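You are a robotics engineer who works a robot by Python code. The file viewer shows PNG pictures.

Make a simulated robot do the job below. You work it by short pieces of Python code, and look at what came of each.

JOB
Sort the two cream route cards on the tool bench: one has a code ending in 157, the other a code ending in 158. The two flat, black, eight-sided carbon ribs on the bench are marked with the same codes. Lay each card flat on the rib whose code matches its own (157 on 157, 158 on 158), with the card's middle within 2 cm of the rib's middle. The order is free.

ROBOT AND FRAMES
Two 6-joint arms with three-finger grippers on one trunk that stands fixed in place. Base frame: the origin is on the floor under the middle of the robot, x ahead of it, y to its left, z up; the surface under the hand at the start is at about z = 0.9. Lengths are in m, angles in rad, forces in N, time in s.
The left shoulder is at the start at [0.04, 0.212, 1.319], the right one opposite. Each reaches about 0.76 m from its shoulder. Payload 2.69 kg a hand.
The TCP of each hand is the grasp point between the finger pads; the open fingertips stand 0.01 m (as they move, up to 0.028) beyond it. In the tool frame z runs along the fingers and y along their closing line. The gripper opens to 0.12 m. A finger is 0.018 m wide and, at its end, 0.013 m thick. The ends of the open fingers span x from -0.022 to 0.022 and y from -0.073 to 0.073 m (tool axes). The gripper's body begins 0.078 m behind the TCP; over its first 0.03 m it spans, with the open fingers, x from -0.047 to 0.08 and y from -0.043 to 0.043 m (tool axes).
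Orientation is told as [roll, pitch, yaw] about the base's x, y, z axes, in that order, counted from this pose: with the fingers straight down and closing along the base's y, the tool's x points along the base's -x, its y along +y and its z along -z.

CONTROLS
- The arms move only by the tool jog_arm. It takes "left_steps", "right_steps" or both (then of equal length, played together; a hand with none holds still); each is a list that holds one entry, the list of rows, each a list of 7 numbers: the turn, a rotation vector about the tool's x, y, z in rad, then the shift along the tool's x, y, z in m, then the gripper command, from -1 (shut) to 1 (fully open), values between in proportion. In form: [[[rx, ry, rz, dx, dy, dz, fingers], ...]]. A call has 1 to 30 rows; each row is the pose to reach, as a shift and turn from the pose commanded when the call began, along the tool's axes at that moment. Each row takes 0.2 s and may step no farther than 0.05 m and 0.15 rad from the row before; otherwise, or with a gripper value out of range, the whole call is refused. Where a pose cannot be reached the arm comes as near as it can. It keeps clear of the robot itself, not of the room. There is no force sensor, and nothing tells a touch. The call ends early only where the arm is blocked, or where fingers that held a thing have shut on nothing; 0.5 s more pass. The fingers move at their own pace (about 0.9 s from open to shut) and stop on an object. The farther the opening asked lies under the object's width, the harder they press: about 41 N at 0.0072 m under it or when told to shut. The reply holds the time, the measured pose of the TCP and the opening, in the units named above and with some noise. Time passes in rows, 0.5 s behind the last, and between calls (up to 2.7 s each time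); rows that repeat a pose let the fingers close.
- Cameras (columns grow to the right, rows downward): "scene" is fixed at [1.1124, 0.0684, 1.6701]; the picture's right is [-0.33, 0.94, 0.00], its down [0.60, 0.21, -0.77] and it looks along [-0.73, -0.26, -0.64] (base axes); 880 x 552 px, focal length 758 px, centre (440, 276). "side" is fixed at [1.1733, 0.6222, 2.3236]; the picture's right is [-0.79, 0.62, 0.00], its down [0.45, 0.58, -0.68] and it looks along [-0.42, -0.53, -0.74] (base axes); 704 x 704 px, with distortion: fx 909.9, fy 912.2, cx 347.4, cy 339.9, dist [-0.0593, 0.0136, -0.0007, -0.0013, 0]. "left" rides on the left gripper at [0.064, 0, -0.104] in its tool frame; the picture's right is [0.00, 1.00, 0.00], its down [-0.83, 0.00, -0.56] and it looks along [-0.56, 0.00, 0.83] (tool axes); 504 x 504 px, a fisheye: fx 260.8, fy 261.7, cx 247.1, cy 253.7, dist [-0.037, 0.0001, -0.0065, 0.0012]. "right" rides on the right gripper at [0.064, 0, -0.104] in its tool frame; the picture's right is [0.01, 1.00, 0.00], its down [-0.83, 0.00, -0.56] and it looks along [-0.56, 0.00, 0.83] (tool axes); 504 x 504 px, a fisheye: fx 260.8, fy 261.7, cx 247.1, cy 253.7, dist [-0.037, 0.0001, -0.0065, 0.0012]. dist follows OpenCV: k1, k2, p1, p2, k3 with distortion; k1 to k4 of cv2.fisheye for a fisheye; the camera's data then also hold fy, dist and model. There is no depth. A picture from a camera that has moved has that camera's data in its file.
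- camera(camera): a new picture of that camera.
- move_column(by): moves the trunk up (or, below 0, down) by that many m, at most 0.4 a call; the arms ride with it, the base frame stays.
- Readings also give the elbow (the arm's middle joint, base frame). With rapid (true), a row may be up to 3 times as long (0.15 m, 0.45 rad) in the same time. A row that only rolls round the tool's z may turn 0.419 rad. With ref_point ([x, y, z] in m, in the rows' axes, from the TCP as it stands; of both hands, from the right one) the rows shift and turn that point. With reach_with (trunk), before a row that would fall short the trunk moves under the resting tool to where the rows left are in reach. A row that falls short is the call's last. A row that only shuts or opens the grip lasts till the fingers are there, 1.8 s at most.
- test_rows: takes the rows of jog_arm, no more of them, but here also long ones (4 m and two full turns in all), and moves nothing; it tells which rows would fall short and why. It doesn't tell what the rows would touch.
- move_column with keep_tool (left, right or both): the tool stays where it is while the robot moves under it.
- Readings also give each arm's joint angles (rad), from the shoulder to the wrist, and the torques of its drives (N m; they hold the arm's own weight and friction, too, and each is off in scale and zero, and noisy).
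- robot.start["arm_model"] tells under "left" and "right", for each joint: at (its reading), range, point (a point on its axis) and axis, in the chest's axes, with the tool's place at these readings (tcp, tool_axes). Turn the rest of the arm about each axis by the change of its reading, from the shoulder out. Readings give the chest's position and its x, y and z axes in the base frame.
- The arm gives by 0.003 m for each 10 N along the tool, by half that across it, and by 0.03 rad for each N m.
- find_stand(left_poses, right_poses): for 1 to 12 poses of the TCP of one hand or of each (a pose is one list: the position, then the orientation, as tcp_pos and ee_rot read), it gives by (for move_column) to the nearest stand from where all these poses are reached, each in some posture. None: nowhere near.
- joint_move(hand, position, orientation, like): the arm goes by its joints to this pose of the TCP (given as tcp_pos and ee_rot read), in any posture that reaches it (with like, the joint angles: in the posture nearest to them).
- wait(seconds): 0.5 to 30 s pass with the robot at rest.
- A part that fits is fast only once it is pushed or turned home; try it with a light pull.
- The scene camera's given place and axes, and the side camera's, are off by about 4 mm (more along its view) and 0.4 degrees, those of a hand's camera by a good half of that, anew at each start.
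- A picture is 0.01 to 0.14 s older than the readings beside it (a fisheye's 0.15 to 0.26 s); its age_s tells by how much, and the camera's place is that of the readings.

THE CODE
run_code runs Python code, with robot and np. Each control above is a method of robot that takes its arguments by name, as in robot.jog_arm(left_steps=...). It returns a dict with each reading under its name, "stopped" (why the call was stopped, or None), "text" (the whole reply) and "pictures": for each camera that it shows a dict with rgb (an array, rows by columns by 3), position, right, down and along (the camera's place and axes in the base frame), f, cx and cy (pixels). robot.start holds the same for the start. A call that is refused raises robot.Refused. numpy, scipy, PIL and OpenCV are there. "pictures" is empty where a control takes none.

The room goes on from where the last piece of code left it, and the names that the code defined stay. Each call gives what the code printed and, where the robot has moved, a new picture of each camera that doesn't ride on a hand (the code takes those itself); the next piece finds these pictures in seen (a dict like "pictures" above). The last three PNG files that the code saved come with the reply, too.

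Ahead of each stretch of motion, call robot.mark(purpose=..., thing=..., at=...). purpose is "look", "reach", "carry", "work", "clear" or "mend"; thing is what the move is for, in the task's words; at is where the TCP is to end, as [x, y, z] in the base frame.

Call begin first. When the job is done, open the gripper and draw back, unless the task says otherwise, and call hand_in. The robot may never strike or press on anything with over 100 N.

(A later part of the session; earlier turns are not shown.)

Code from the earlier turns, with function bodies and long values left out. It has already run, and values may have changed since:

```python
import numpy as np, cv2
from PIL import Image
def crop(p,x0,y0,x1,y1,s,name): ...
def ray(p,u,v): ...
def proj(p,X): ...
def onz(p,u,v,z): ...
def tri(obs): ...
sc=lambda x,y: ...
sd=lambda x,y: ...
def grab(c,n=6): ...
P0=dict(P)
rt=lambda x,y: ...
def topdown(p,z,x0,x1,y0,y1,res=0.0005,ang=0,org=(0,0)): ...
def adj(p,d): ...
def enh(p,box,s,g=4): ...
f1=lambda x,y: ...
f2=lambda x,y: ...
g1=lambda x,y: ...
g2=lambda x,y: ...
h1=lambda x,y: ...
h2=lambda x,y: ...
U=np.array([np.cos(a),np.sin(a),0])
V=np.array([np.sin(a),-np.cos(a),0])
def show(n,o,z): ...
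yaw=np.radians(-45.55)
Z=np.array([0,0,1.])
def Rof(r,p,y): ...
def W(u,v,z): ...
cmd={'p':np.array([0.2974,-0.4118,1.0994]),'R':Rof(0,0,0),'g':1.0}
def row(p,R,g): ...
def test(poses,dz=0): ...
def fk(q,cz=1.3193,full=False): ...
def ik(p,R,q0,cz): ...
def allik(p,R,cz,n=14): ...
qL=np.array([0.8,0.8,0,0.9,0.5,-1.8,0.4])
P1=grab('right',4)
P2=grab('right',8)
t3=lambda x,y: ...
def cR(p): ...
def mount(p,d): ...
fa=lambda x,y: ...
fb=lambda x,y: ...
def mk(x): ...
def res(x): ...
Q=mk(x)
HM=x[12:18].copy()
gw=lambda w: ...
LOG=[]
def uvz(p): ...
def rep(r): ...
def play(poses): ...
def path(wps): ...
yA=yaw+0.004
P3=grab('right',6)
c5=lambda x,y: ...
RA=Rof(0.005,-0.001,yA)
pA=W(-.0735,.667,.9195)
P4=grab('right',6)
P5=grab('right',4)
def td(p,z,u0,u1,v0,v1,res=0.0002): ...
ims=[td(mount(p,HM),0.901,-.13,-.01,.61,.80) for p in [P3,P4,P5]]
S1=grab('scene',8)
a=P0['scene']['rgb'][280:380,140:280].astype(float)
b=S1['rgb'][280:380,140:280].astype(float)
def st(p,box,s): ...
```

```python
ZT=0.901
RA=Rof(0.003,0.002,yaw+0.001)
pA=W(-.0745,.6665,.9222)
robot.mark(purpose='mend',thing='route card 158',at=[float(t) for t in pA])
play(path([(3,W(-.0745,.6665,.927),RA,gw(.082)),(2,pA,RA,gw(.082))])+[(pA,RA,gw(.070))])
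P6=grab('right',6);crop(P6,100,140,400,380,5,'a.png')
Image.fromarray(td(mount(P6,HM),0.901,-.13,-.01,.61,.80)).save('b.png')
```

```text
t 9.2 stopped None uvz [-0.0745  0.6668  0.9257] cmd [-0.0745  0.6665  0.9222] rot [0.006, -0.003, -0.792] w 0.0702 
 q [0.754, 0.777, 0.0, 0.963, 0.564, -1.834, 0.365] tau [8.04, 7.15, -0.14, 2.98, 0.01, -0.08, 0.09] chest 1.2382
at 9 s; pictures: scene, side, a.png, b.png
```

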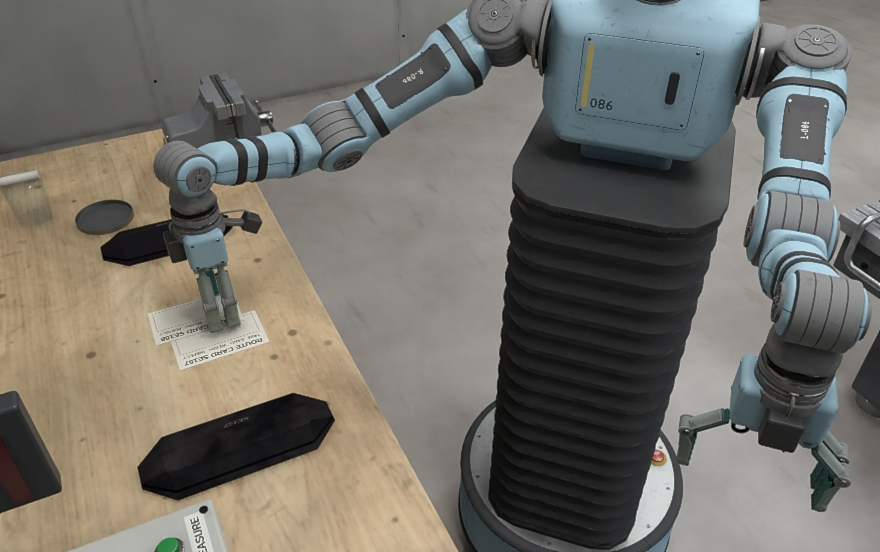

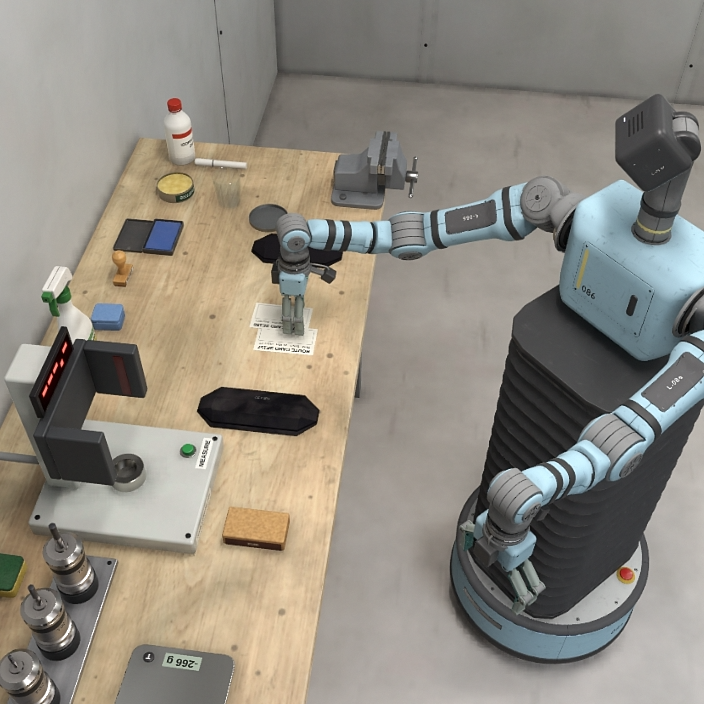

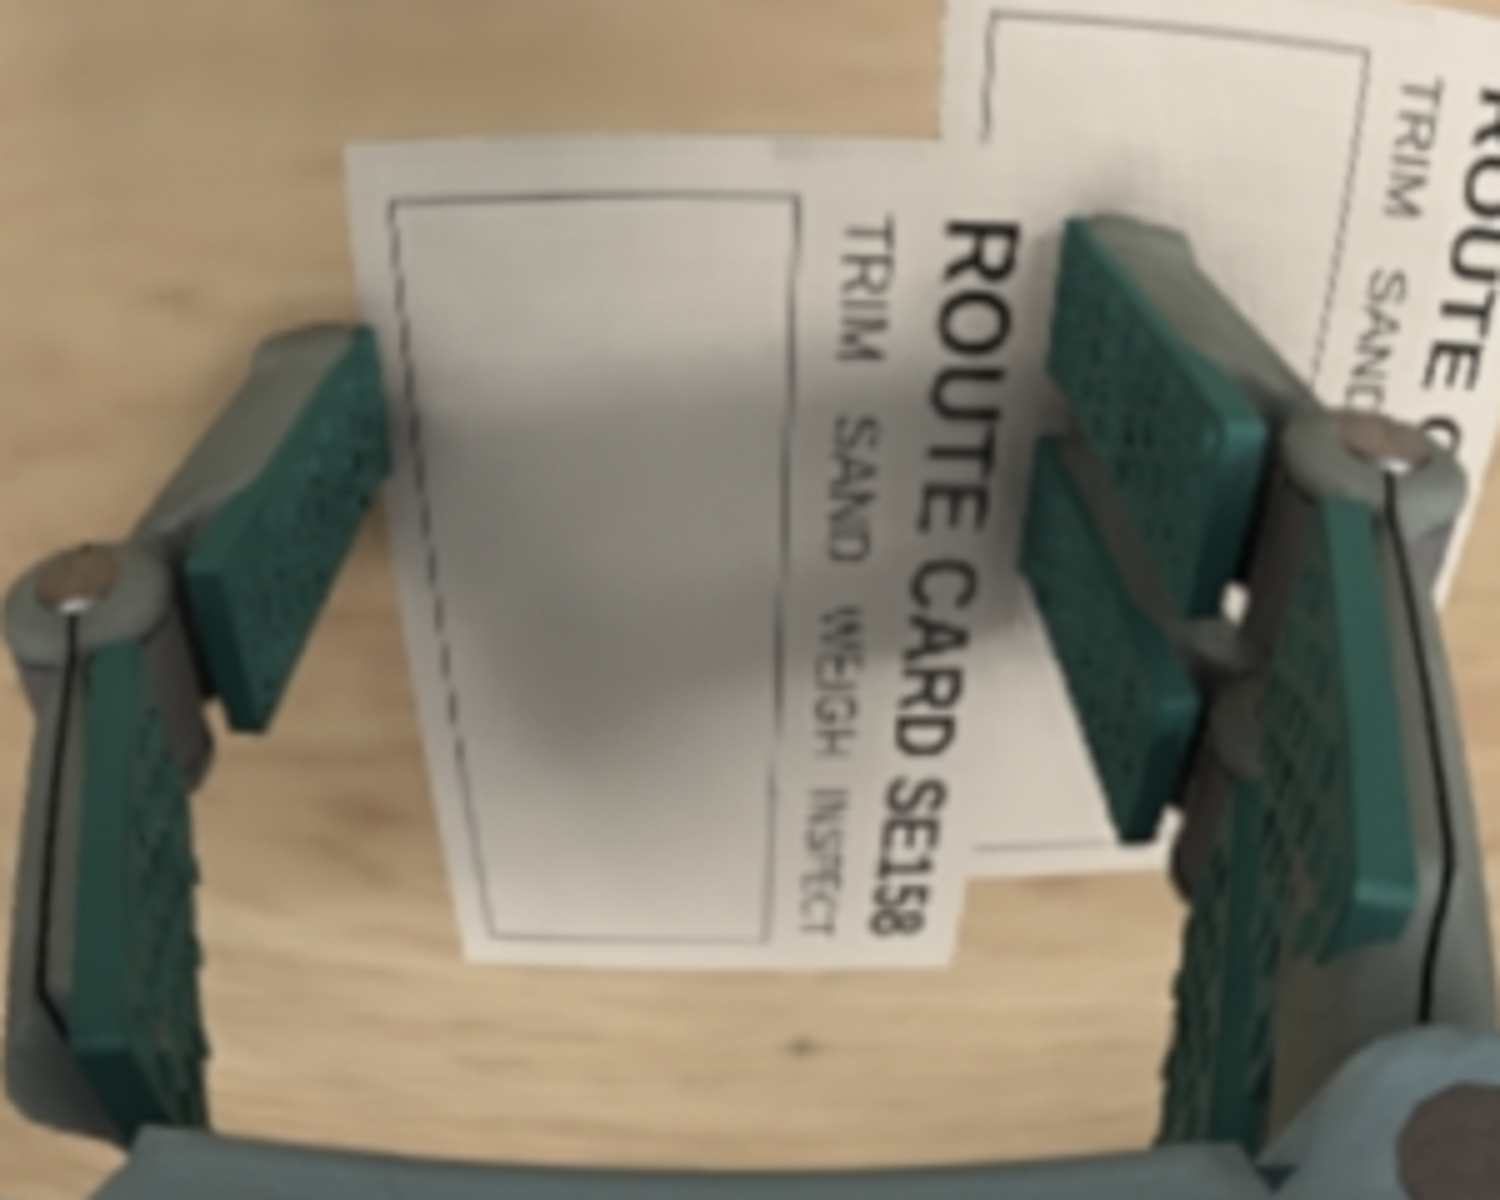

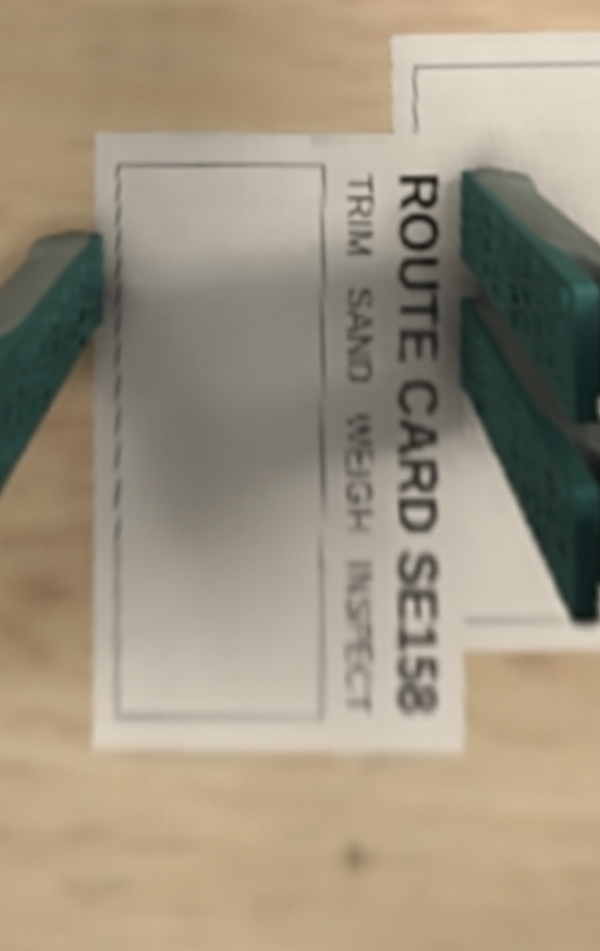

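```python
robot.mark(purpose='mend',thing='route card 158',at=[float(t) for t in W(-.0745,.6665,.934)])
play(path([(3,W(-.0745,.6665,.934),RA,cmd['g'])]))
P7=grab('right',6);crop(P7,100,140,400,380,5,'a.png')
Image.fromarray(np.hstack([td(mount(P1,HM),0.901,-.2,.1,.46,.6,.0004),td(mount(P2,HM),0.901,-.2,.1,.46,.6,.0004)])).save('b.png')
Image.fromarray(np.hstack([td(Q[0],0.8985,-.2,.1,.46,.6,.0004),td(Q[1],0.8985,-.2,.1,.46,.6,.0004)])).save('c.png')
```

```text
t 10.1 stopped None uvz [-0.0744  0.6671  0.934 ] cmd [-0.0745  0.6665  0.934 ] rot [0.002, -0.002, -0.791] w 0.0698 
 q [0.763, 0.782, 0.0, 0.984, 0.565, -1.864, 0.372] tau [11.78, 9.05, -0.22, 4.34, -0.16, 0.02, 0.01] chest 1.2385
at 10 s; pictures: scene, side, a.png, b.png, c.png
```

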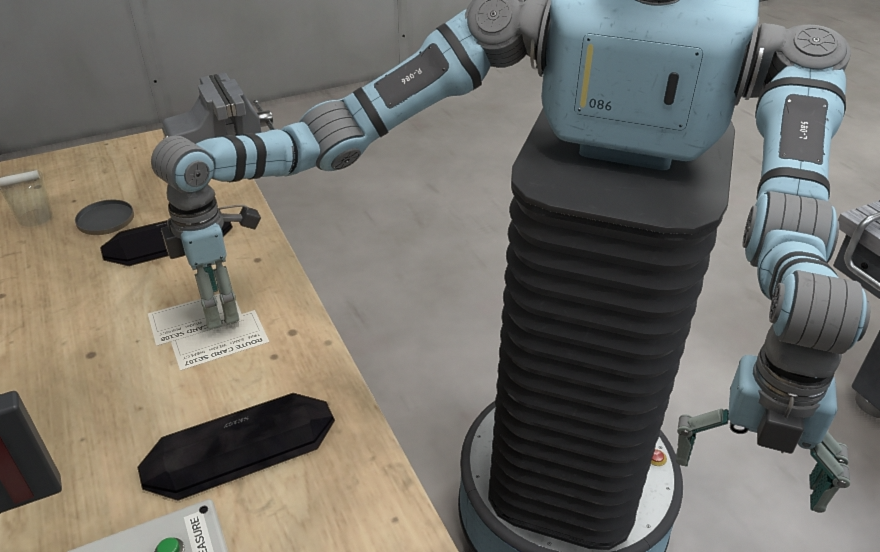

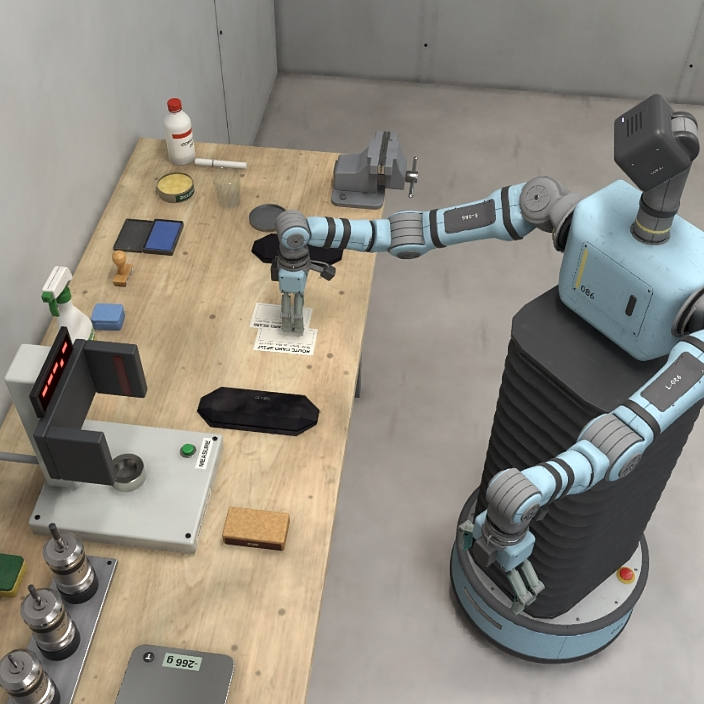

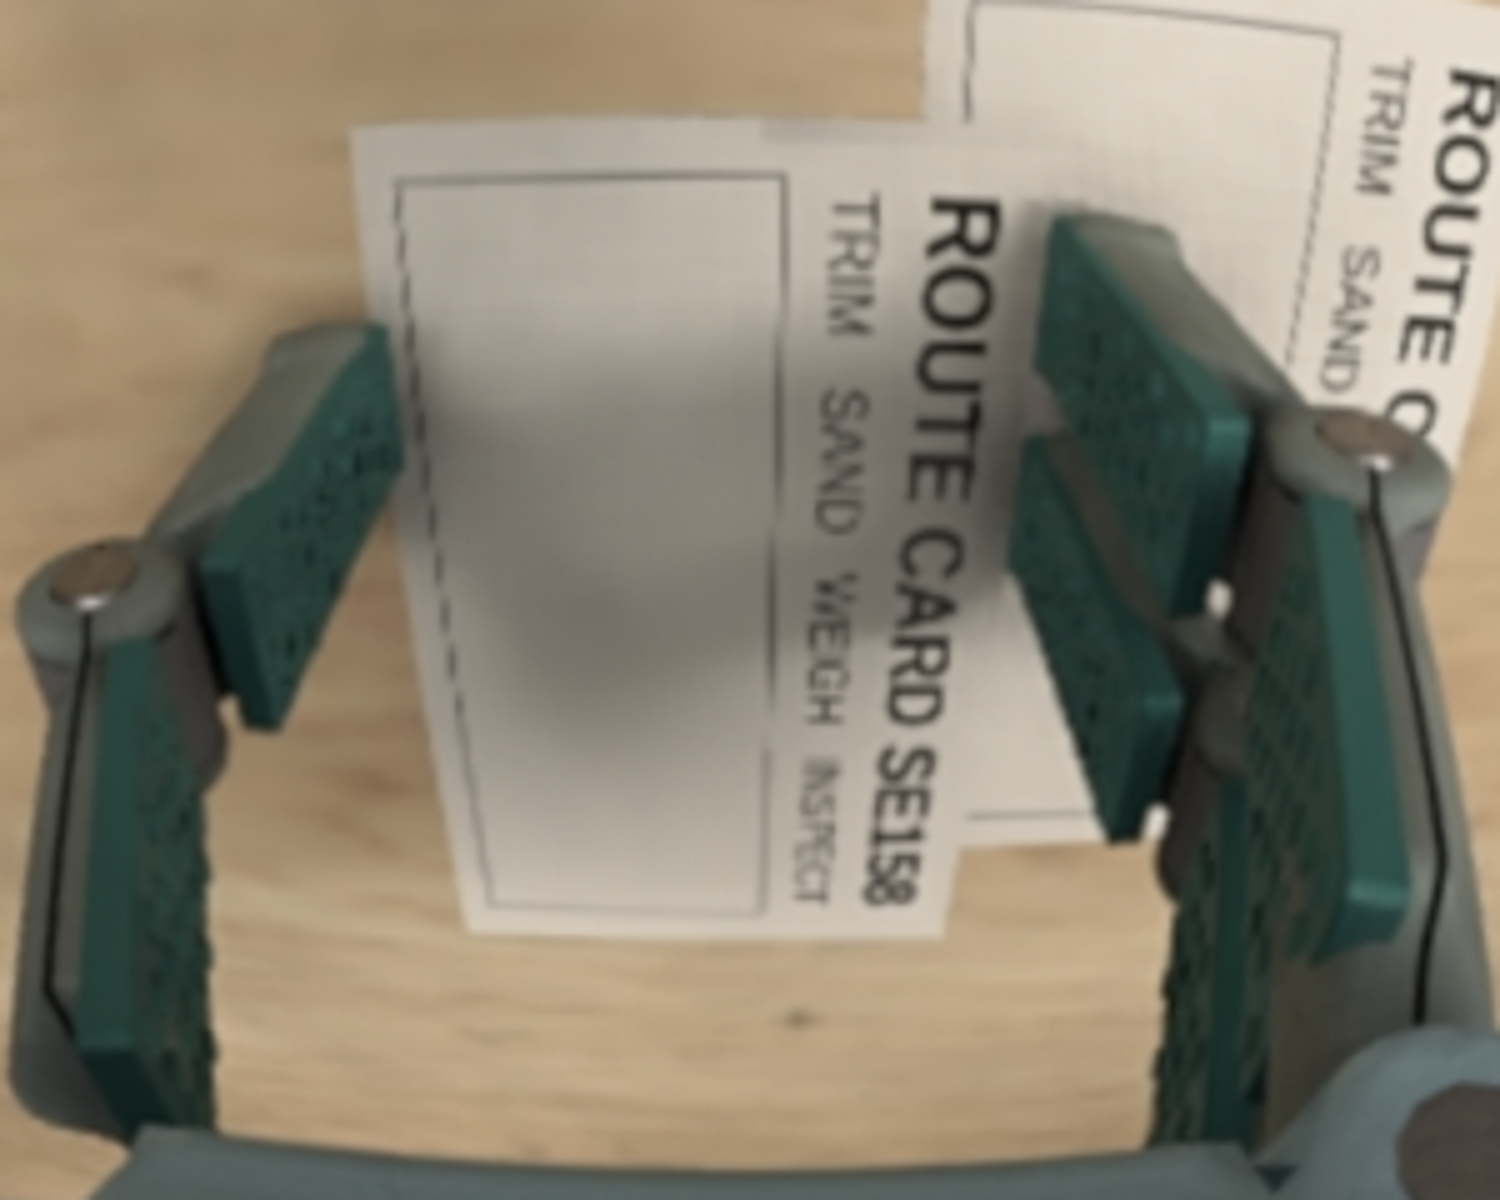

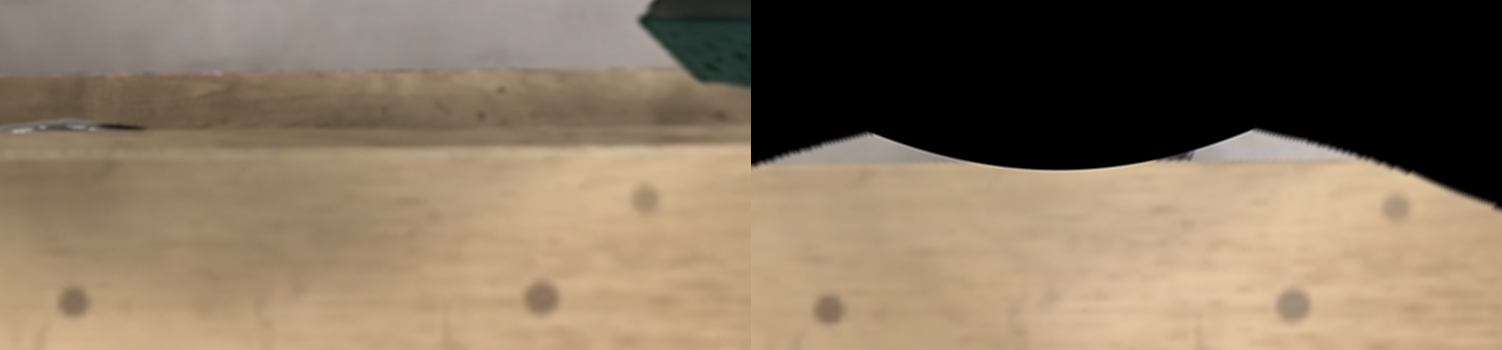

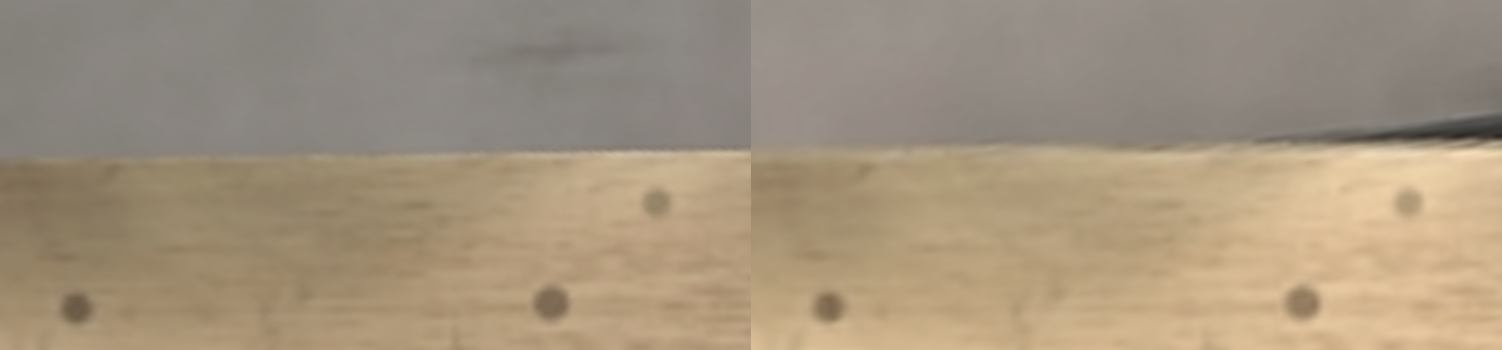

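```python
qn=np.array(LOG[-1]['right_joint angles'])
for cz in [1.238,1.28,1.32,1.36]:
  for u in [-.10,-.013]:
    print('cz',cz,'u',u);q=qn
    for v,z,pit in [(.69,.928,0),(.64,.928,0),(.60,.928,0),(.56,.928,0),(.53,.928,0),(.5,.922,0),(.5,.922,-.25),(.5,.95,-.25)]:
        q,e=ik(W(u,v,z),Rof(0,pit,yaw),q,cz);print('   ',v,z,pit,q,round(e,4))
```

```text
cz 1.238 u -0.1
    0.69 0.928 0 [ 0.9022  0.7896  0.      0.6983  0.4631 -1.742   0.2104] 0.0
    0.64 0.928 0 [ 0.5455  0.8966  0.      1.2106  0.7748 -1.873   0.5026] 0.0
    0.6 0.928 0 [ 0.3293  0.9974  0.      1.4859  0.9753 -1.8533  0.7209] 0.0
    0.56 0.928 0 [ 0.1213  1.1252  0.      1.7167  1.1457 -1.7538  0.929 ] 0.0
    0.53 0.928 0 [-0.0487  1.2557  0.      1.8719  1.2555 -1.6163  1.0813] 0.0
    0.5 0.922 0 [-0.2684  1.4367  0.      2.0083  1.3358 -1.3841  1.2366] 0.0
    0.5 0.922 -0.25 [-0.4633  1.5705  0.      2.2255  1.0111 -1.2305  1.599 ] 0.0075
    0.5 0.95 -0.25 [-0.3419  1.5705  0.      2.2529  1.0967 -1.3508  1.5738] 0.014
cz 1.238 u -0.013
    0.69 0.928 0 [ 1.1029  0.595   0.      0.4894  0.2567 -1.661   0.2753] 0.0
    0.64 0.928 0 [ 0.7524  0.6439  0.      1.1147  0.4884 -1.9354  0.5082] 0.0
    0.6 0.928 0 [ 0.5769  0.6862  0.      1.4087  0.6366 -2.0071  0.6841] 0.0033
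    0.56 0.928 0 [ 0.4094  0.7505  0.      1.6651  0.7975 -2.0071  0.8745] 0.0098
    0.53 0.928 0 [ 0.3127  0.7863  0.      1.8239  0.8817 -2.0071  1.0042] 0.0114
    0.5 0.922 0 [ 0.2272  0.7932  0.      1.954   0.9163 -2.0071  1.1075] 0.011
    0.5 0.922 -0.25 [ 0.1351  0.7184  0.      2.1604  0.6202 -2.0071  1.1156] 0.0054
    0.5 0.95 -0.25 [ 0.1642  0.8259  0.      2.2087  0.7678 -2.0071  1.2075] 0.0115
cz 1.28 u -0.1
    0.69 0.928 0 [ 0.9082  0.7525  0.      0.5313  0.434  -1.5833  0.1649] 0.0
    0.64 0.928 0 [ 0.5021  0.848   0.      1.1304  0.7335 -1.7602  0.4635] 0.0
    0.6 0.928 0 [ 0.285   0.9304  0.      1.4164  0.9009 -1.7617  0.6693] 0.0
    0.56 0.928 0 [ 0.0898  1.0253  0.      1.6507  1.0331 -1.702   0.864 ] 0.0
    0.53 0.928 0 [-0.0518  1.1073  0.      1.8061  1.1078 -1.6247  1.0056] 0.0
    0.5 0.922 0 [-0.1892  1.1729  0.      1.9377  1.1342 -1.5318  1.1324] 0.0
    0.5 0.922 -0.25 [-0.4115  1.2823  0.      2.1585  0.8563 -1.3371  1.4201] 0.0
    0.5 0.95 -0.25 [-0.5216  1.5705  0.      2.2086  0.9696 -1.1679  1.6119] 0.0035
cz 1.28 u -0.013
    0.69 0.928 0 [ 1.1626  0.5709  0.      0.2099  0.2181 -1.4264  0.2324] 0.0024
    0.64 0.928 0 [ 1.2443  0.5452  0.      0.0349  0.1727 -1.432   0.2316] 0.0283
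    0.6 0.928 0 [ 1.2305  0.5228  0.      0.0349  0.1741 -1.5102  0.2524] 0.0536
    0.56 0.928 0 [ 1.2119  0.4959  0.      0.0349  0.1759 -1.5821  0.2773] 0.0785
    0.53 0.928 0 [ 1.195   0.4719  0.      0.0349  0.1768 -1.6313  0.2995] 0.097
    0.5 0.922 0 [ 1.1624  0.442   0.      0.0349  0.1824 -1.6591  0.3254] 0.1138
    0.5 0.922 -0.25 [ 1.1717  0.3725  0.      0.0349  0.037  -1.5558  0.4492] 0.1482
    0.5 0.95 -0.25 [ 1.2371  0.3839  0.      0.0349  0.0191 -1.6389  0.4372] 0.1542
cz 1.32 u -0.1
    0.69 0.928 0 [ 1.0116  0.7111  0.      0.21    0.362  -1.3415  0.0826] 0.0032
    0.64 0.928 0 [ 1.0948  0.6983  0.      0.0349  0.3168 -1.3475  0.0497] 0.0279
    0.6 0.928 0 [ 1.073   0.6888  0.      0.0349  0.3296 -1.423   0.054 ] 0.0534
    0.56 0.928 0 [ 1.0453  0.6766  0.      0.0349  0.3455 -1.4921  0.0592] 0.0785
    0.53 0.928 0 [ 1.0206  0.6653  0.      0.0349  0.3593 -1.5391  0.0638] 0.0971
    0.5 0.922 0 [ 0.9786  0.6476  0.      0.0349  0.3826 -1.5632  0.0696] 0.1138
    0.5 0.922 -0.25 [ 0.9799  0.6311  0.      0.0349  0.3474 -1.4431  0.1005] 0.1506
    0.5 0.95 -0.25 [ 1.0513  0.6523  0.      0.0349  0.3075 -1.5353  0.0968] 0.1583
cz 1.32 u -0.013
    0.69 0.928 0 [ 1.0769  0.557   0.      0.2099  0.2581 -1.3228  0.2381] 0.0102
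    0.64 0.928 0 [ 1.1567  0.531   0.      0.0349  0.2168 -1.3246  0.2326] 0.0203
    0.6 0.928 0 [ 1.1425  0.5083  0.      0.0349  0.2168 -1.3998  0.2533] 0.0452
    0.56 0.928 0 [ 1.124   0.4811  0.      0.0349  0.2165 -1.469   0.2781] 0.0696
    0.53 0.928 0 [ 1.1074  0.457   0.      0.0349  0.2155 -1.5163  0.3002] 0.0876
    0.5 0.922 0 [ 1.0757  0.4266  0.      0.0349  0.2182 -1.541   0.3261] 0.1036
    0.5 0.922 -0.25 [ 1.0806  0.3543  0.      0.0349  0.0584 -1.4282  0.4677] 0.1378
    0.5 0.95 -0.25 [ 1.1441  0.3672  0.      0.0349  0.0438 -1.5186  0.4547] 0.1453
cz 1.36 u -0.1
    0.69 0.928 0 [ 0.9219  0.6872  0.      0.21    0.4099 -1.2298  0.0903] 0.0131
    0.64 0.928 0 [ 1.0017  0.6731  0.      0.0349  0.3743 -1.232   0.051 ] 0.0177
    0.6 0.928 0 [ 0.9798  0.6624  0.      0.0349  0.3865 -1.3038  0.0552] 0.0428
    0.56 0.928 0 [ 0.9527  0.6488  0.      0.0349  0.4011 -1.3697  0.0603] 0.0673
    0.53 0.928 0 [ 0.9288  0.6364  0.      0.0349  0.4135 -1.4146  0.0649] 0.0854
    0.5 0.922 0 [ 0.8888  0.617   0.      0.0349  0.4342 -1.4353  0.0705] 0.1012
    0.5 0.922 -0.25 [ 0.8824  0.597   0.      0.0349  0.3988 -1.3007  0.1062] 0.1377
    0.5 0.95 -0.25 [ 0.9502  0.6213  0.      0.0349  0.3635 -1.4017  0.1022] 0.147
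cz 1.36 u -0.013
    0.69 0.928 0 [ 0.9936  0.54    0.      0.21    0.2942 -1.2135  0.2441] 0.0201
    0.64 0.928 0 [ 1.0712  0.5136  0.      0.0349  0.2584 -1.2105  0.2336] 0.0101
    0.6 0.928 0 [ 1.0568  0.4907  0.      0.0349  0.2568 -1.2819  0.2542] 0.0347
    0.56 0.928 0 [ 1.0386  0.4634  0.      0.0349  0.2544 -1.3479  0.279 ] 0.0586
    0.53 0.928 0 [ 1.0224  0.4393  0.      0.0349  0.2514 -1.393   0.3009] 0.0762
    0.5 0.922 0 [ 0.9918  0.4088  0.      0.0349  0.2514 -1.4146  0.3268] 0.0913
    0.5 0.922 -0.25 [ 0.9911  0.3344  0.      0.0349  0.0753 -1.289   0.4875] 0.1251
    0.5 0.95 -0.25 [ 1.0536  0.3484  0.      0.0349  0.0639 -1.3877  0.4736] 0.1342
at 10 s; pictures: none, as the robot has not moved
```

```python
RD=Rof(0,0.002,yaw)
pD=W(-.082,.689,.9268)
robot.mark(purpose='reach',thing='route card 158',at=[float(t) for t in pD])
play(path([(3,W(-.081,.687,.935),RD,gw(.022)),(3,pD,RD,gw(.022))]))
P8=grab('right',4);crop(P8,100,100,400,380,4,'a.png')
```

```text
t 11.6 stopped None uvz [-0.082   0.689   0.9284] cmd [-0.082   0.689   0.9268] rot [-0.001, 0.005, -0.793] w 0.0216 
 q [0.932, 0.75, 0.0, 0.686, 0.426, -1.745, 0.227] tau [10.67, 6.3, -0.17, 4.0, -0.17, 0.36, 0.0] chest 1.2385
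at 12 s; pictures: scene, side, a.png
```

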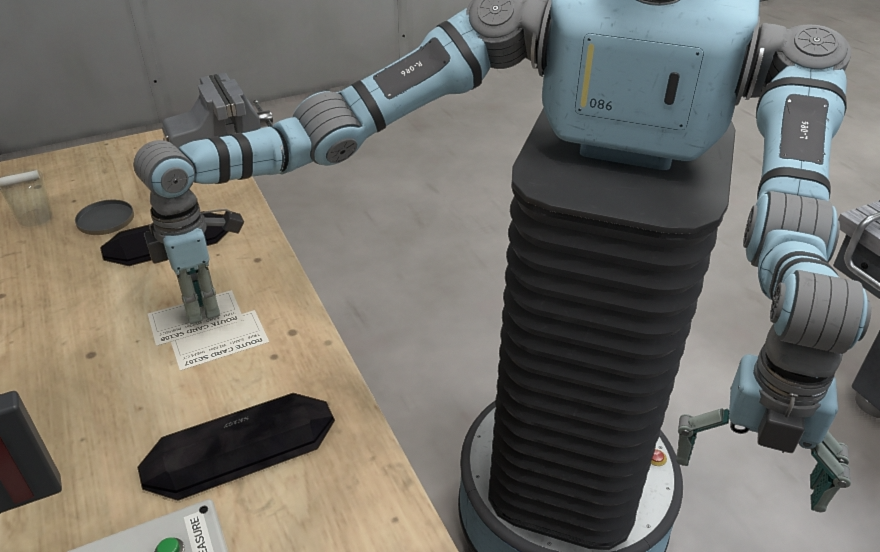

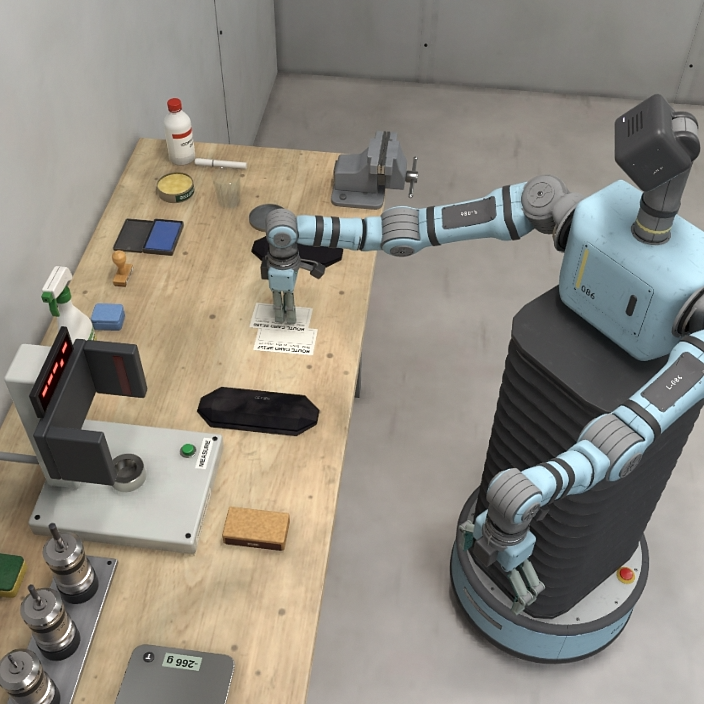

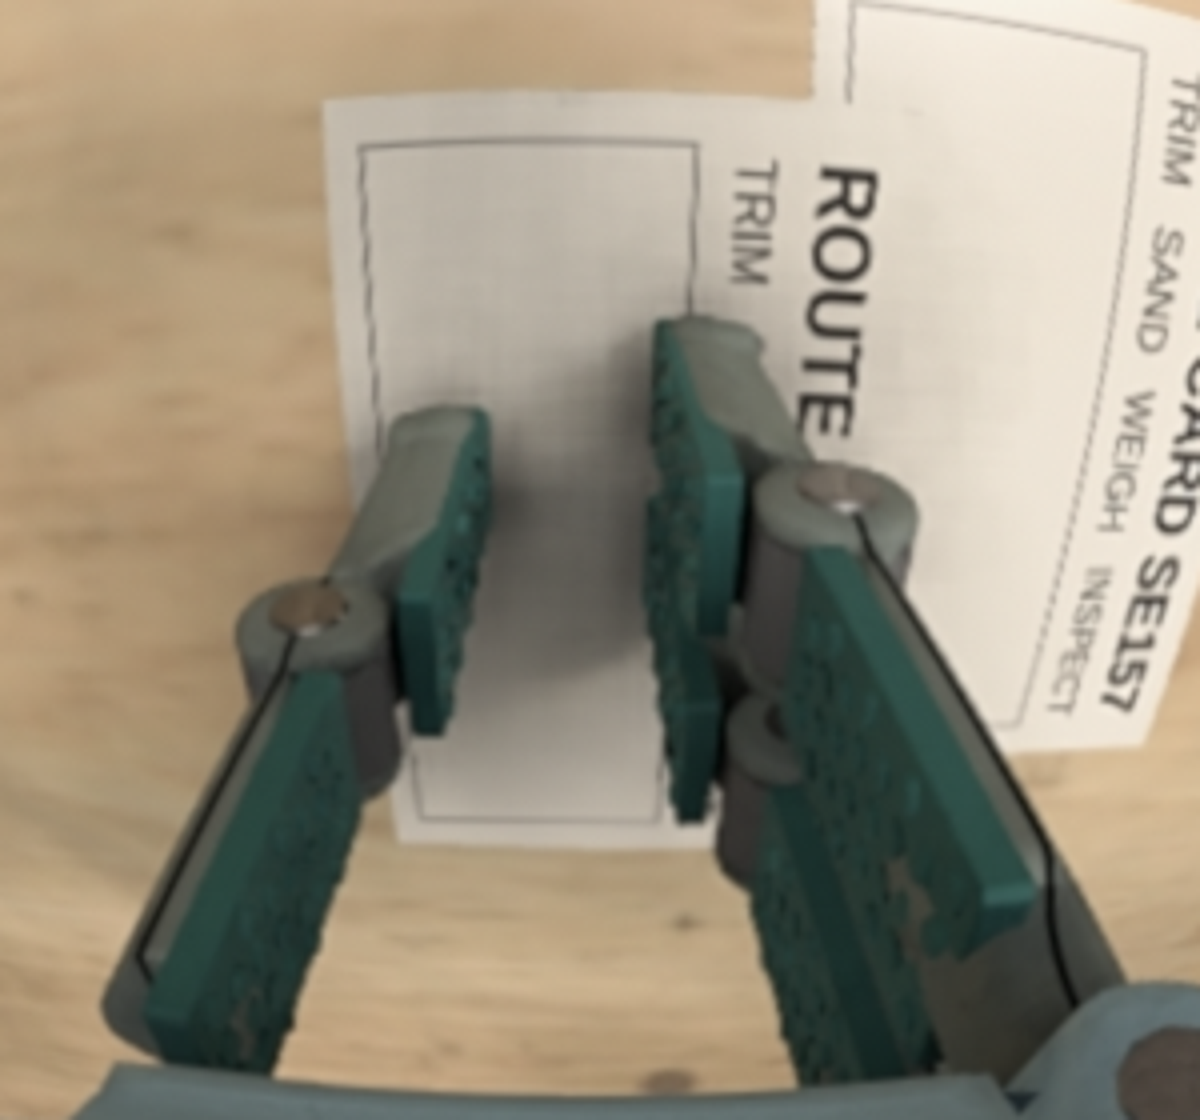

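```python
robot.mark(purpose='work',thing='route card 158',at=[float(t) for t in W(-.1,.532,.928)])
RD=Rof(0,0.006,yaw)
play(path([(4,W(-.101,.660,.9262),RD,gw(.022)),(6,W(-.101,.575,.9262),RD,gw(.022))]))
P9=grab('right',4);crop(P9,100,100,400,380,4,'a.png')
Image.fromarray(td(mount(P9,HM),0.9005,-.16,.04,.48,.76,.0003)).save('b.png')
```

```text
t 13.9 stopped None uvz [-0.099   0.575   0.9288] cmd [-0.101   0.575   0.9262] rot [0.002, -0.001, -0.792] w 0.0216 
 q [0.201, 1.075, 0.0, 1.634, 1.086, -1.799, 0.848] tau [4.96, 9.27, -0.21, 2.04, 0.28, -0.44, -0.02] chest 1.2385
at 14 s; pictures: scene, side, a.png, b.png
```

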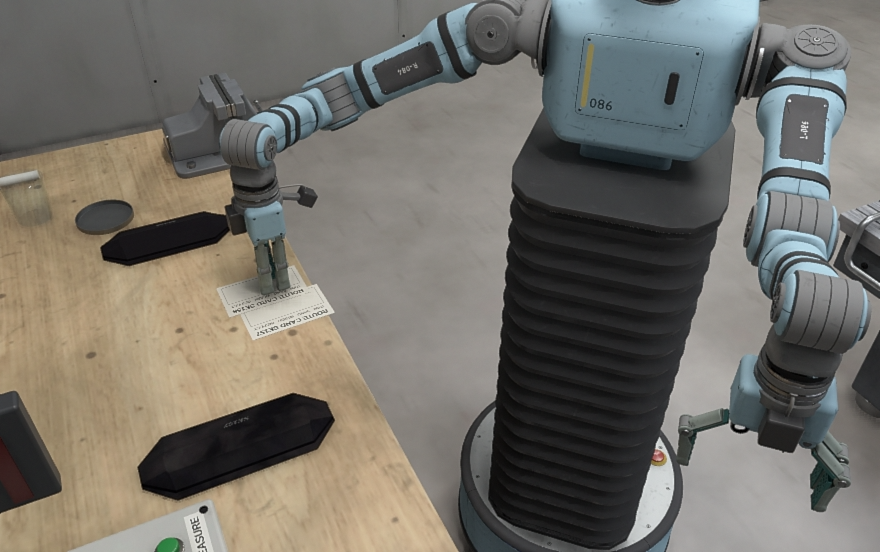

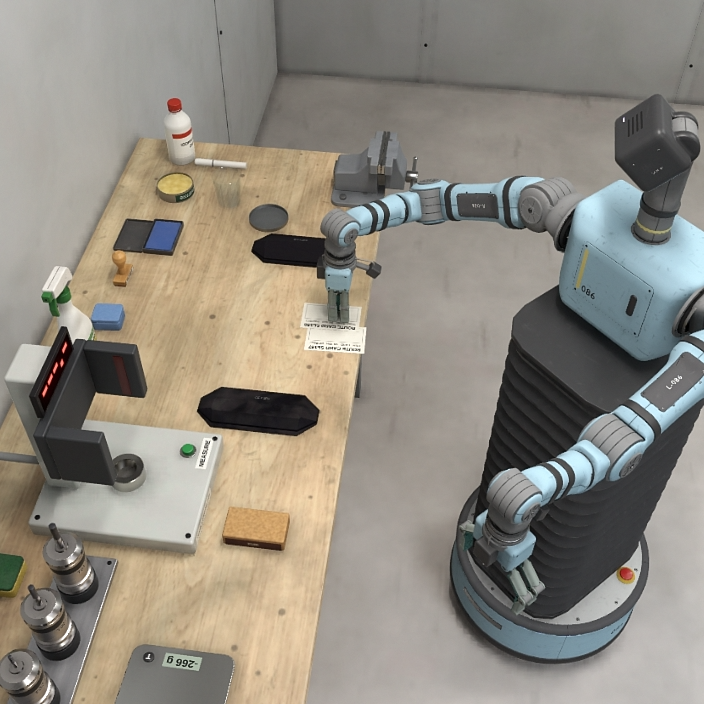

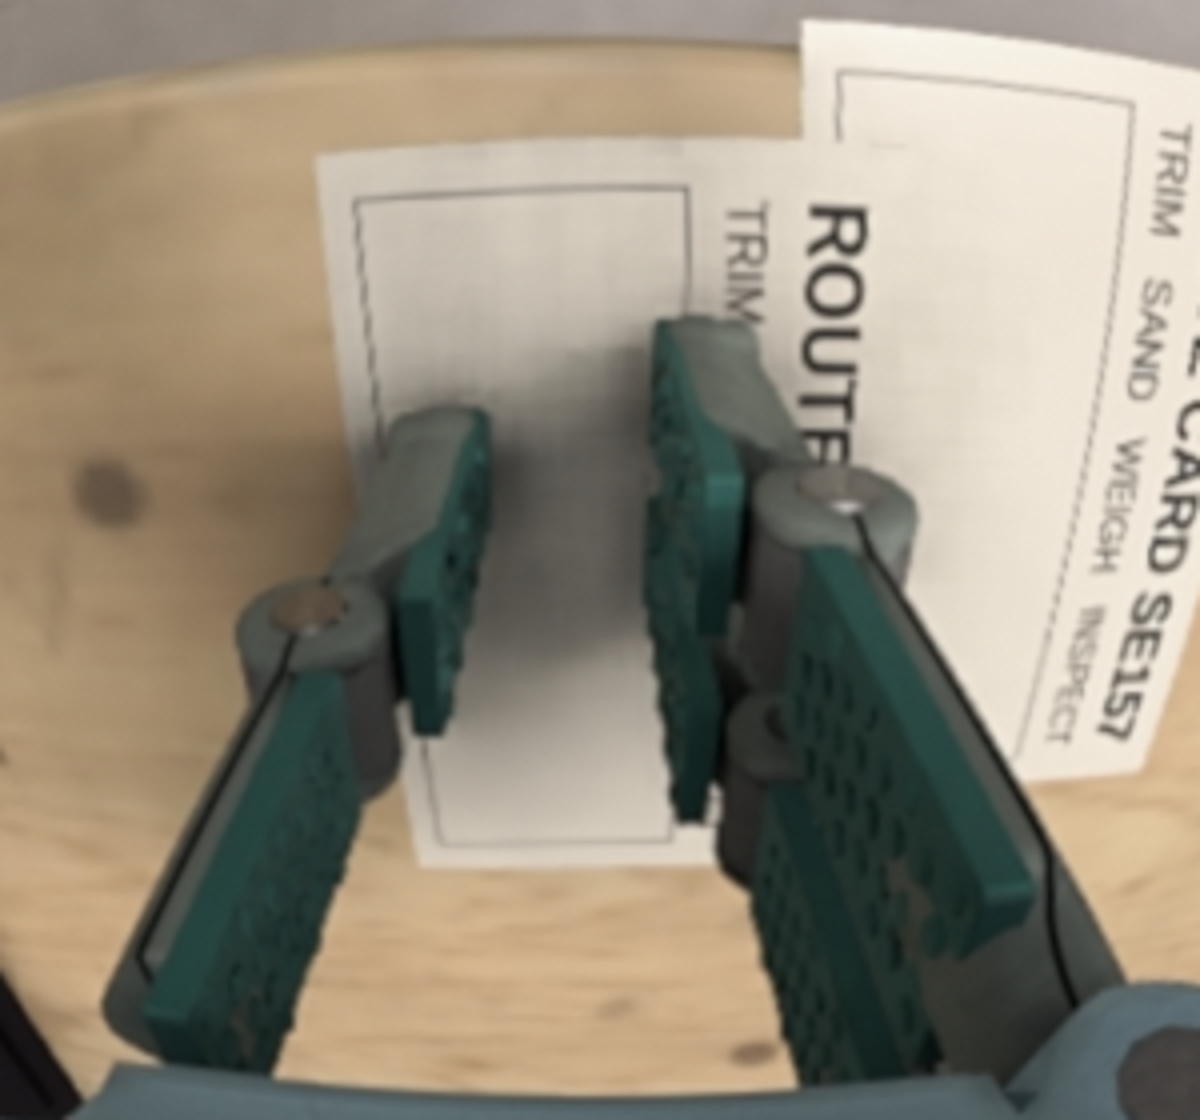

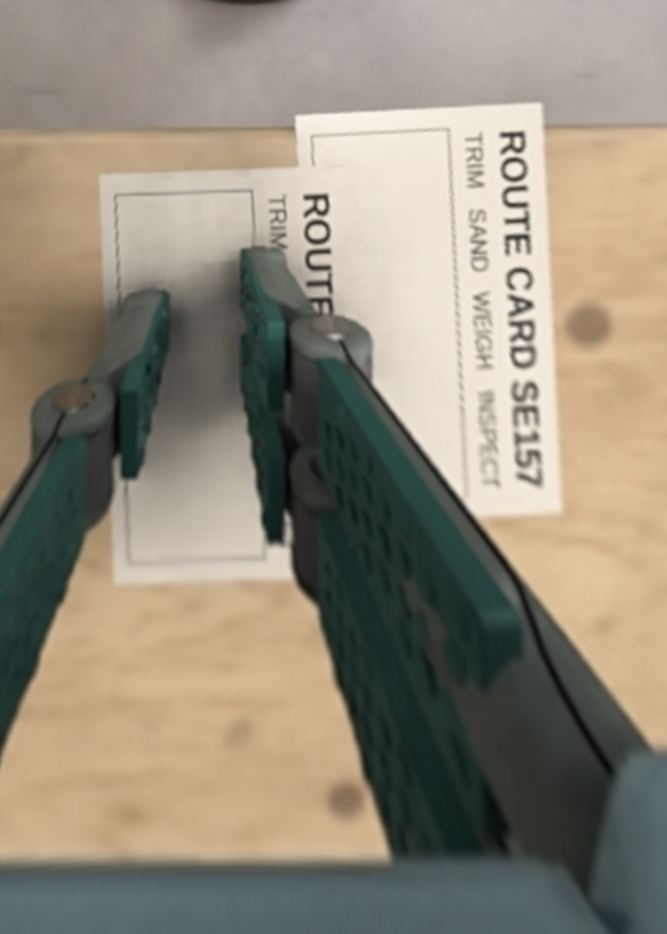

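```python
qe=np.array([0.1,1.0,0,1.9,1.0,-1.8,1.0])
for cz in [1.238,1.26,1.28]:
    print('cz',cz)
    for u,v,z,pit in [(-.1,.494,.92,0),(-.1,.505,.94,0),(-.09,.494,.92,0),(-.09,.505,.94,0),(-.05,.59,.921,0),(-.05,.535,.921,0),(0.005,.49,.92,-.2),(0.005,.50,.94,-.2),(0.04,.55,.955,-.2),(0.005,.49,.92,-.3),(0.005,.50,.94,-.3),(0.04,.55,.955,-.3),(.184,.652,.937,-.2),(.184,.652,.937,-.3),(-.3,.66,.937,0),(-.3,.66,.937,-.1)]:
        q,e=ik(W(u,v,z),Rof(0,pit,yaw),qe if v<.6 else qL,cz);print('   ',u,v,z,pit,q,round(e,4))
```

```text
cz 1.238
    -0.1 0.494 0.92 0 [-0.3339  1.4975  0.      2.0332  1.3537 -1.3053  1.2743] 0.0
    -0.1 0.505 0.94 0 [-0.3094  1.5707  0.      2.0035  1.4382 -1.2948  1.2464] 0.0011
    -0.09 0.494 0.92 0 [-0.1557  1.2885  0.      2.0296  1.2501 -1.5537  1.2345] 0.0
    -0.09 0.505 0.94 0 [-0.1003  1.328   0.      2.0038  1.3089 -1.5803  1.2147] 0.0
    -0.05 0.59 0.921 0 [ 0.4403  0.8121  0.      1.5044  0.7911 -1.9651  0.743 ] 0.0
    -0.05 0.535 0.921 0 [ 0.2468  0.8873  0.      1.8058  0.9494 -1.9609  0.9917] 0.0
    0.005 0.49 0.92 -0.2 [ 0.1546  0.6789  0.      2.1404  0.646  -2.0071  1.1135] 0.0146
    0.005 0.5 0.94 -0.2 [ 0.1985  0.7488  0.      2.1362  0.7396 -2.0071  1.1477] 0.0179
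    0.04 0.55 0.955 -0.2 [ 0.4097  0.6169  0.      1.8807  0.5818 -2.0071  0.9301] 0.0258
    0.005 0.49 0.92 -0.3 [ 0.1154  0.6215  0.      2.2095  0.4865 -2.0071  1.0743] 0.0129
    0.005 0.5 0.94 -0.3 [ 0.1591  0.7046  0.      2.2083  0.5975 -2.0071  1.1235] 0.0166
    0.04 0.55 0.955 -0.3 [ 0.3771  0.5684  0.      1.9556  0.4412 -2.0071  0.9046] 0.0213
    0.184 0.652 0.937 -0.2 [ 1.2307  0.1789  0.      0.3868 -0.0582 -1.4609  0.6327] 0.0
    0.184 0.652 0.937 -0.3 [ 1.058   0.1606  0.      0.7356 -0.1044 -1.5614  0.6527] 0.0
    -0.3 0.66 0.937 0 [ 0.4152  1.246   0.      0.6879  1.0503 -1.6015 -0.027 ] 0.0
    -0.3 0.66 0.937 -0.1 [-0.188   1.4731  0.      0.9431  1.5877 -1.2631  0.1589] 0.0
cz 1.26
    -0.1 0.494 0.92 0 [-0.2407  1.2918  0.      1.9985  1.2197 -1.4646  1.2077] 0.0
    -0.1 0.505 0.94 0 [-0.2096  1.3583  0.      1.9793  1.2939 -1.4616  1.1964] 0.0
    -0.09 0.494 0.92 0 [-0.1468  1.1834  0.      1.9948  1.1586 -1.5914  1.1861] 0.0
    -0.09 0.505 0.94 0 [-0.098   1.2306  0.      1.9757  1.2198 -1.6117  1.1759] 0.0
    -0.05 0.59 0.921 0 [ 0.4091  0.7872  0.      1.4694  0.7597 -1.9075  0.7191] 0.0
    -0.05 0.535 0.921 0 [ 0.2131  0.8519  0.      1.7723  0.8964 -1.9136  0.9558] 0.0
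    0.005 0.49 0.92 -0.2 [ 0.1433  0.5919  0.      2.0923  0.523  -2.0071  1.0361] 0.0079
    0.005 0.5 0.94 -0.2 [ 0.1809  0.6658  0.      2.0939  0.6221 -2.0071  1.0754] 0.0122
    0.04 0.55 0.955 -0.2 [ 0.4046  0.5467  0.      1.8325  0.4726 -2.0071  0.8753] 0.0167
    0.005 0.49 0.92 -0.3 [ 0.1074  0.5252  0.      2.1592  0.3541 -2.0071  0.9886] 0.0049
    0.005 0.5 0.94 -0.3 [ 0.143   0.61    0.      2.1644  0.4663 -2.0071  1.0406] 0.01
    0.04 0.55 0.955 -0.3 [ 0.3708  0.4961  0.      1.9102  0.331  -2.0071  0.8505] 0.0114
    0.184 0.652 0.937 -0.2 [ 1.2697  0.1757  0.      0.2098 -0.0675 -1.318   0.6426] 0.0013
    0.184 0.652 0.937 -0.3 [ 1.0462  0.1577  0.      0.6688 -0.1054 -1.4838  0.6643] 0.0
    -0.3 0.66 0.937 0 [ 0.4418  1.2007  0.      0.6216  1.0026 -1.5542 -0.0652] 0.0
    -0.3 0.66 0.937 -0.1 [-0.0458  1.3643  0.      0.8989  1.4235 -1.3078  0.1323] 0.0
cz 1.28
    -0.1 0.494 0.92 0 [-0.2147  1.1811  0.      1.9611  1.1321 -1.515   1.1553] 0.0
    -0.1 0.505 0.94 0 [-0.1801  1.2426  0.      1.9477  1.2015 -1.521   1.1515] 0.0
    -0.09 0.494 0.92 0 [-0.1433  1.0996  0.      1.9575  1.0814 -1.608   1.1381] 0.0
    -0.09 0.505 0.94 0 [-0.099   1.1506  0.      1.9442  1.1435 -1.6269  1.1352] 0.0
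    -0.05 0.59 0.921 0 [ 0.3867  0.762   0.      1.4309  0.7291 -1.8548  0.6947] 0.0
    -0.05 0.535 0.921 0 [ 0.1884  0.8171  0.      1.736   0.8478 -1.8706  0.921 ] 0.0
    0.005 0.49 0.92 -0.2 [ 0.1409  0.5173  0.      2.0435  0.417  -2.0071  0.9705] 0.0003
    0.005 0.5 0.94 -0.2 [ 0.1727  0.5902  0.      2.0498  0.5144 -2.0071  1.0096] 0.0058
    0.04 0.55 0.955 -0.2 [ 0.4031  0.4897  0.      1.7879  0.3832 -2.0071  0.8331] 0.0073
    0.005 0.49 0.92 -0.3 [ 0.0907  0.4707  0.      2.1122  0.2777 -1.9742  0.941 ] 0.0
    0.005 0.5 0.94 -0.3 [ 0.1374  0.5285  0.      2.1188  0.3537 -2.0071  0.97  ] 0.0023
    0.04 0.55 0.955 -0.3 [ 0.368   0.4425  0.      1.8682  0.2506 -2.0071  0.8132] 0.0011
    0.184 0.652 0.937 -0.2 [ 1.2311  0.1744  0.      0.2099 -0.0625 -1.2695  0.6479] 0.0044
    0.184 0.652 0.937 -0.3 [ 1.0475  0.1545  0.      0.5831 -0.1089 -1.4001  0.6759] 0.0
    -0.3 0.66 0.937 0 [ 0.4936  1.1556  0.      0.5328  0.9399 -1.5056 -0.1155] 0.0
    -0.3 0.66 0.937 -0.1 [ 0.0359  1.2901  0.      0.8466  1.3248 -1.3142  0.0967] 0.0
at 14 s; pictures: none, as the robot has not moved
```

```python
ext=lambda w:0.028-0.06+np.sqrt(0.06**2-(w/2-0.01715)**2)
RD=Rof(0,0.002,yaw)
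robot.mark(purpose='work',thing='route cards 158 and 157',at=[float(t) for t in W(-.05,.589,.921)])
ps=path([(2,W(-.097,.577,.935),RD,gw(.022)),(3,W(-.0715,.589,.933),RD,gw(.050)),(2,W(-.0715,.589,ZT+ext(.05)-.0025),RD,gw(.050))])
for w in np.linspace(.05,.096,8)[1:]:
    ps.append((W(-.0715+(w-.05)/2,.589,ZT+ext(w)-.0025),RD,gw(w)))
play(ps)
P10=grab('right',4);crop(P10,60,60,460,380,3,'a.png')
Image.fromarray(td(mount(P10,HM),0.9005,-.16,.08,.48,.76,.0003)).save('b.png')
```

```text
t 17.2 stopped None uvz [-0.0486  0.5897  0.9196] cmd [-0.0485  0.589   0.918 ] rot [0.0, 0.001, -0.792] w 0.0963 
 q [0.443, 0.803, 0.0, 1.503, 0.78, -1.969, 0.738] tau [7.31, 8.41, -0.19, 3.44, 0.32, 0.34, 0.05] chest 1.2385
at 17 s; pictures: scene, side, a.png, b.png
```

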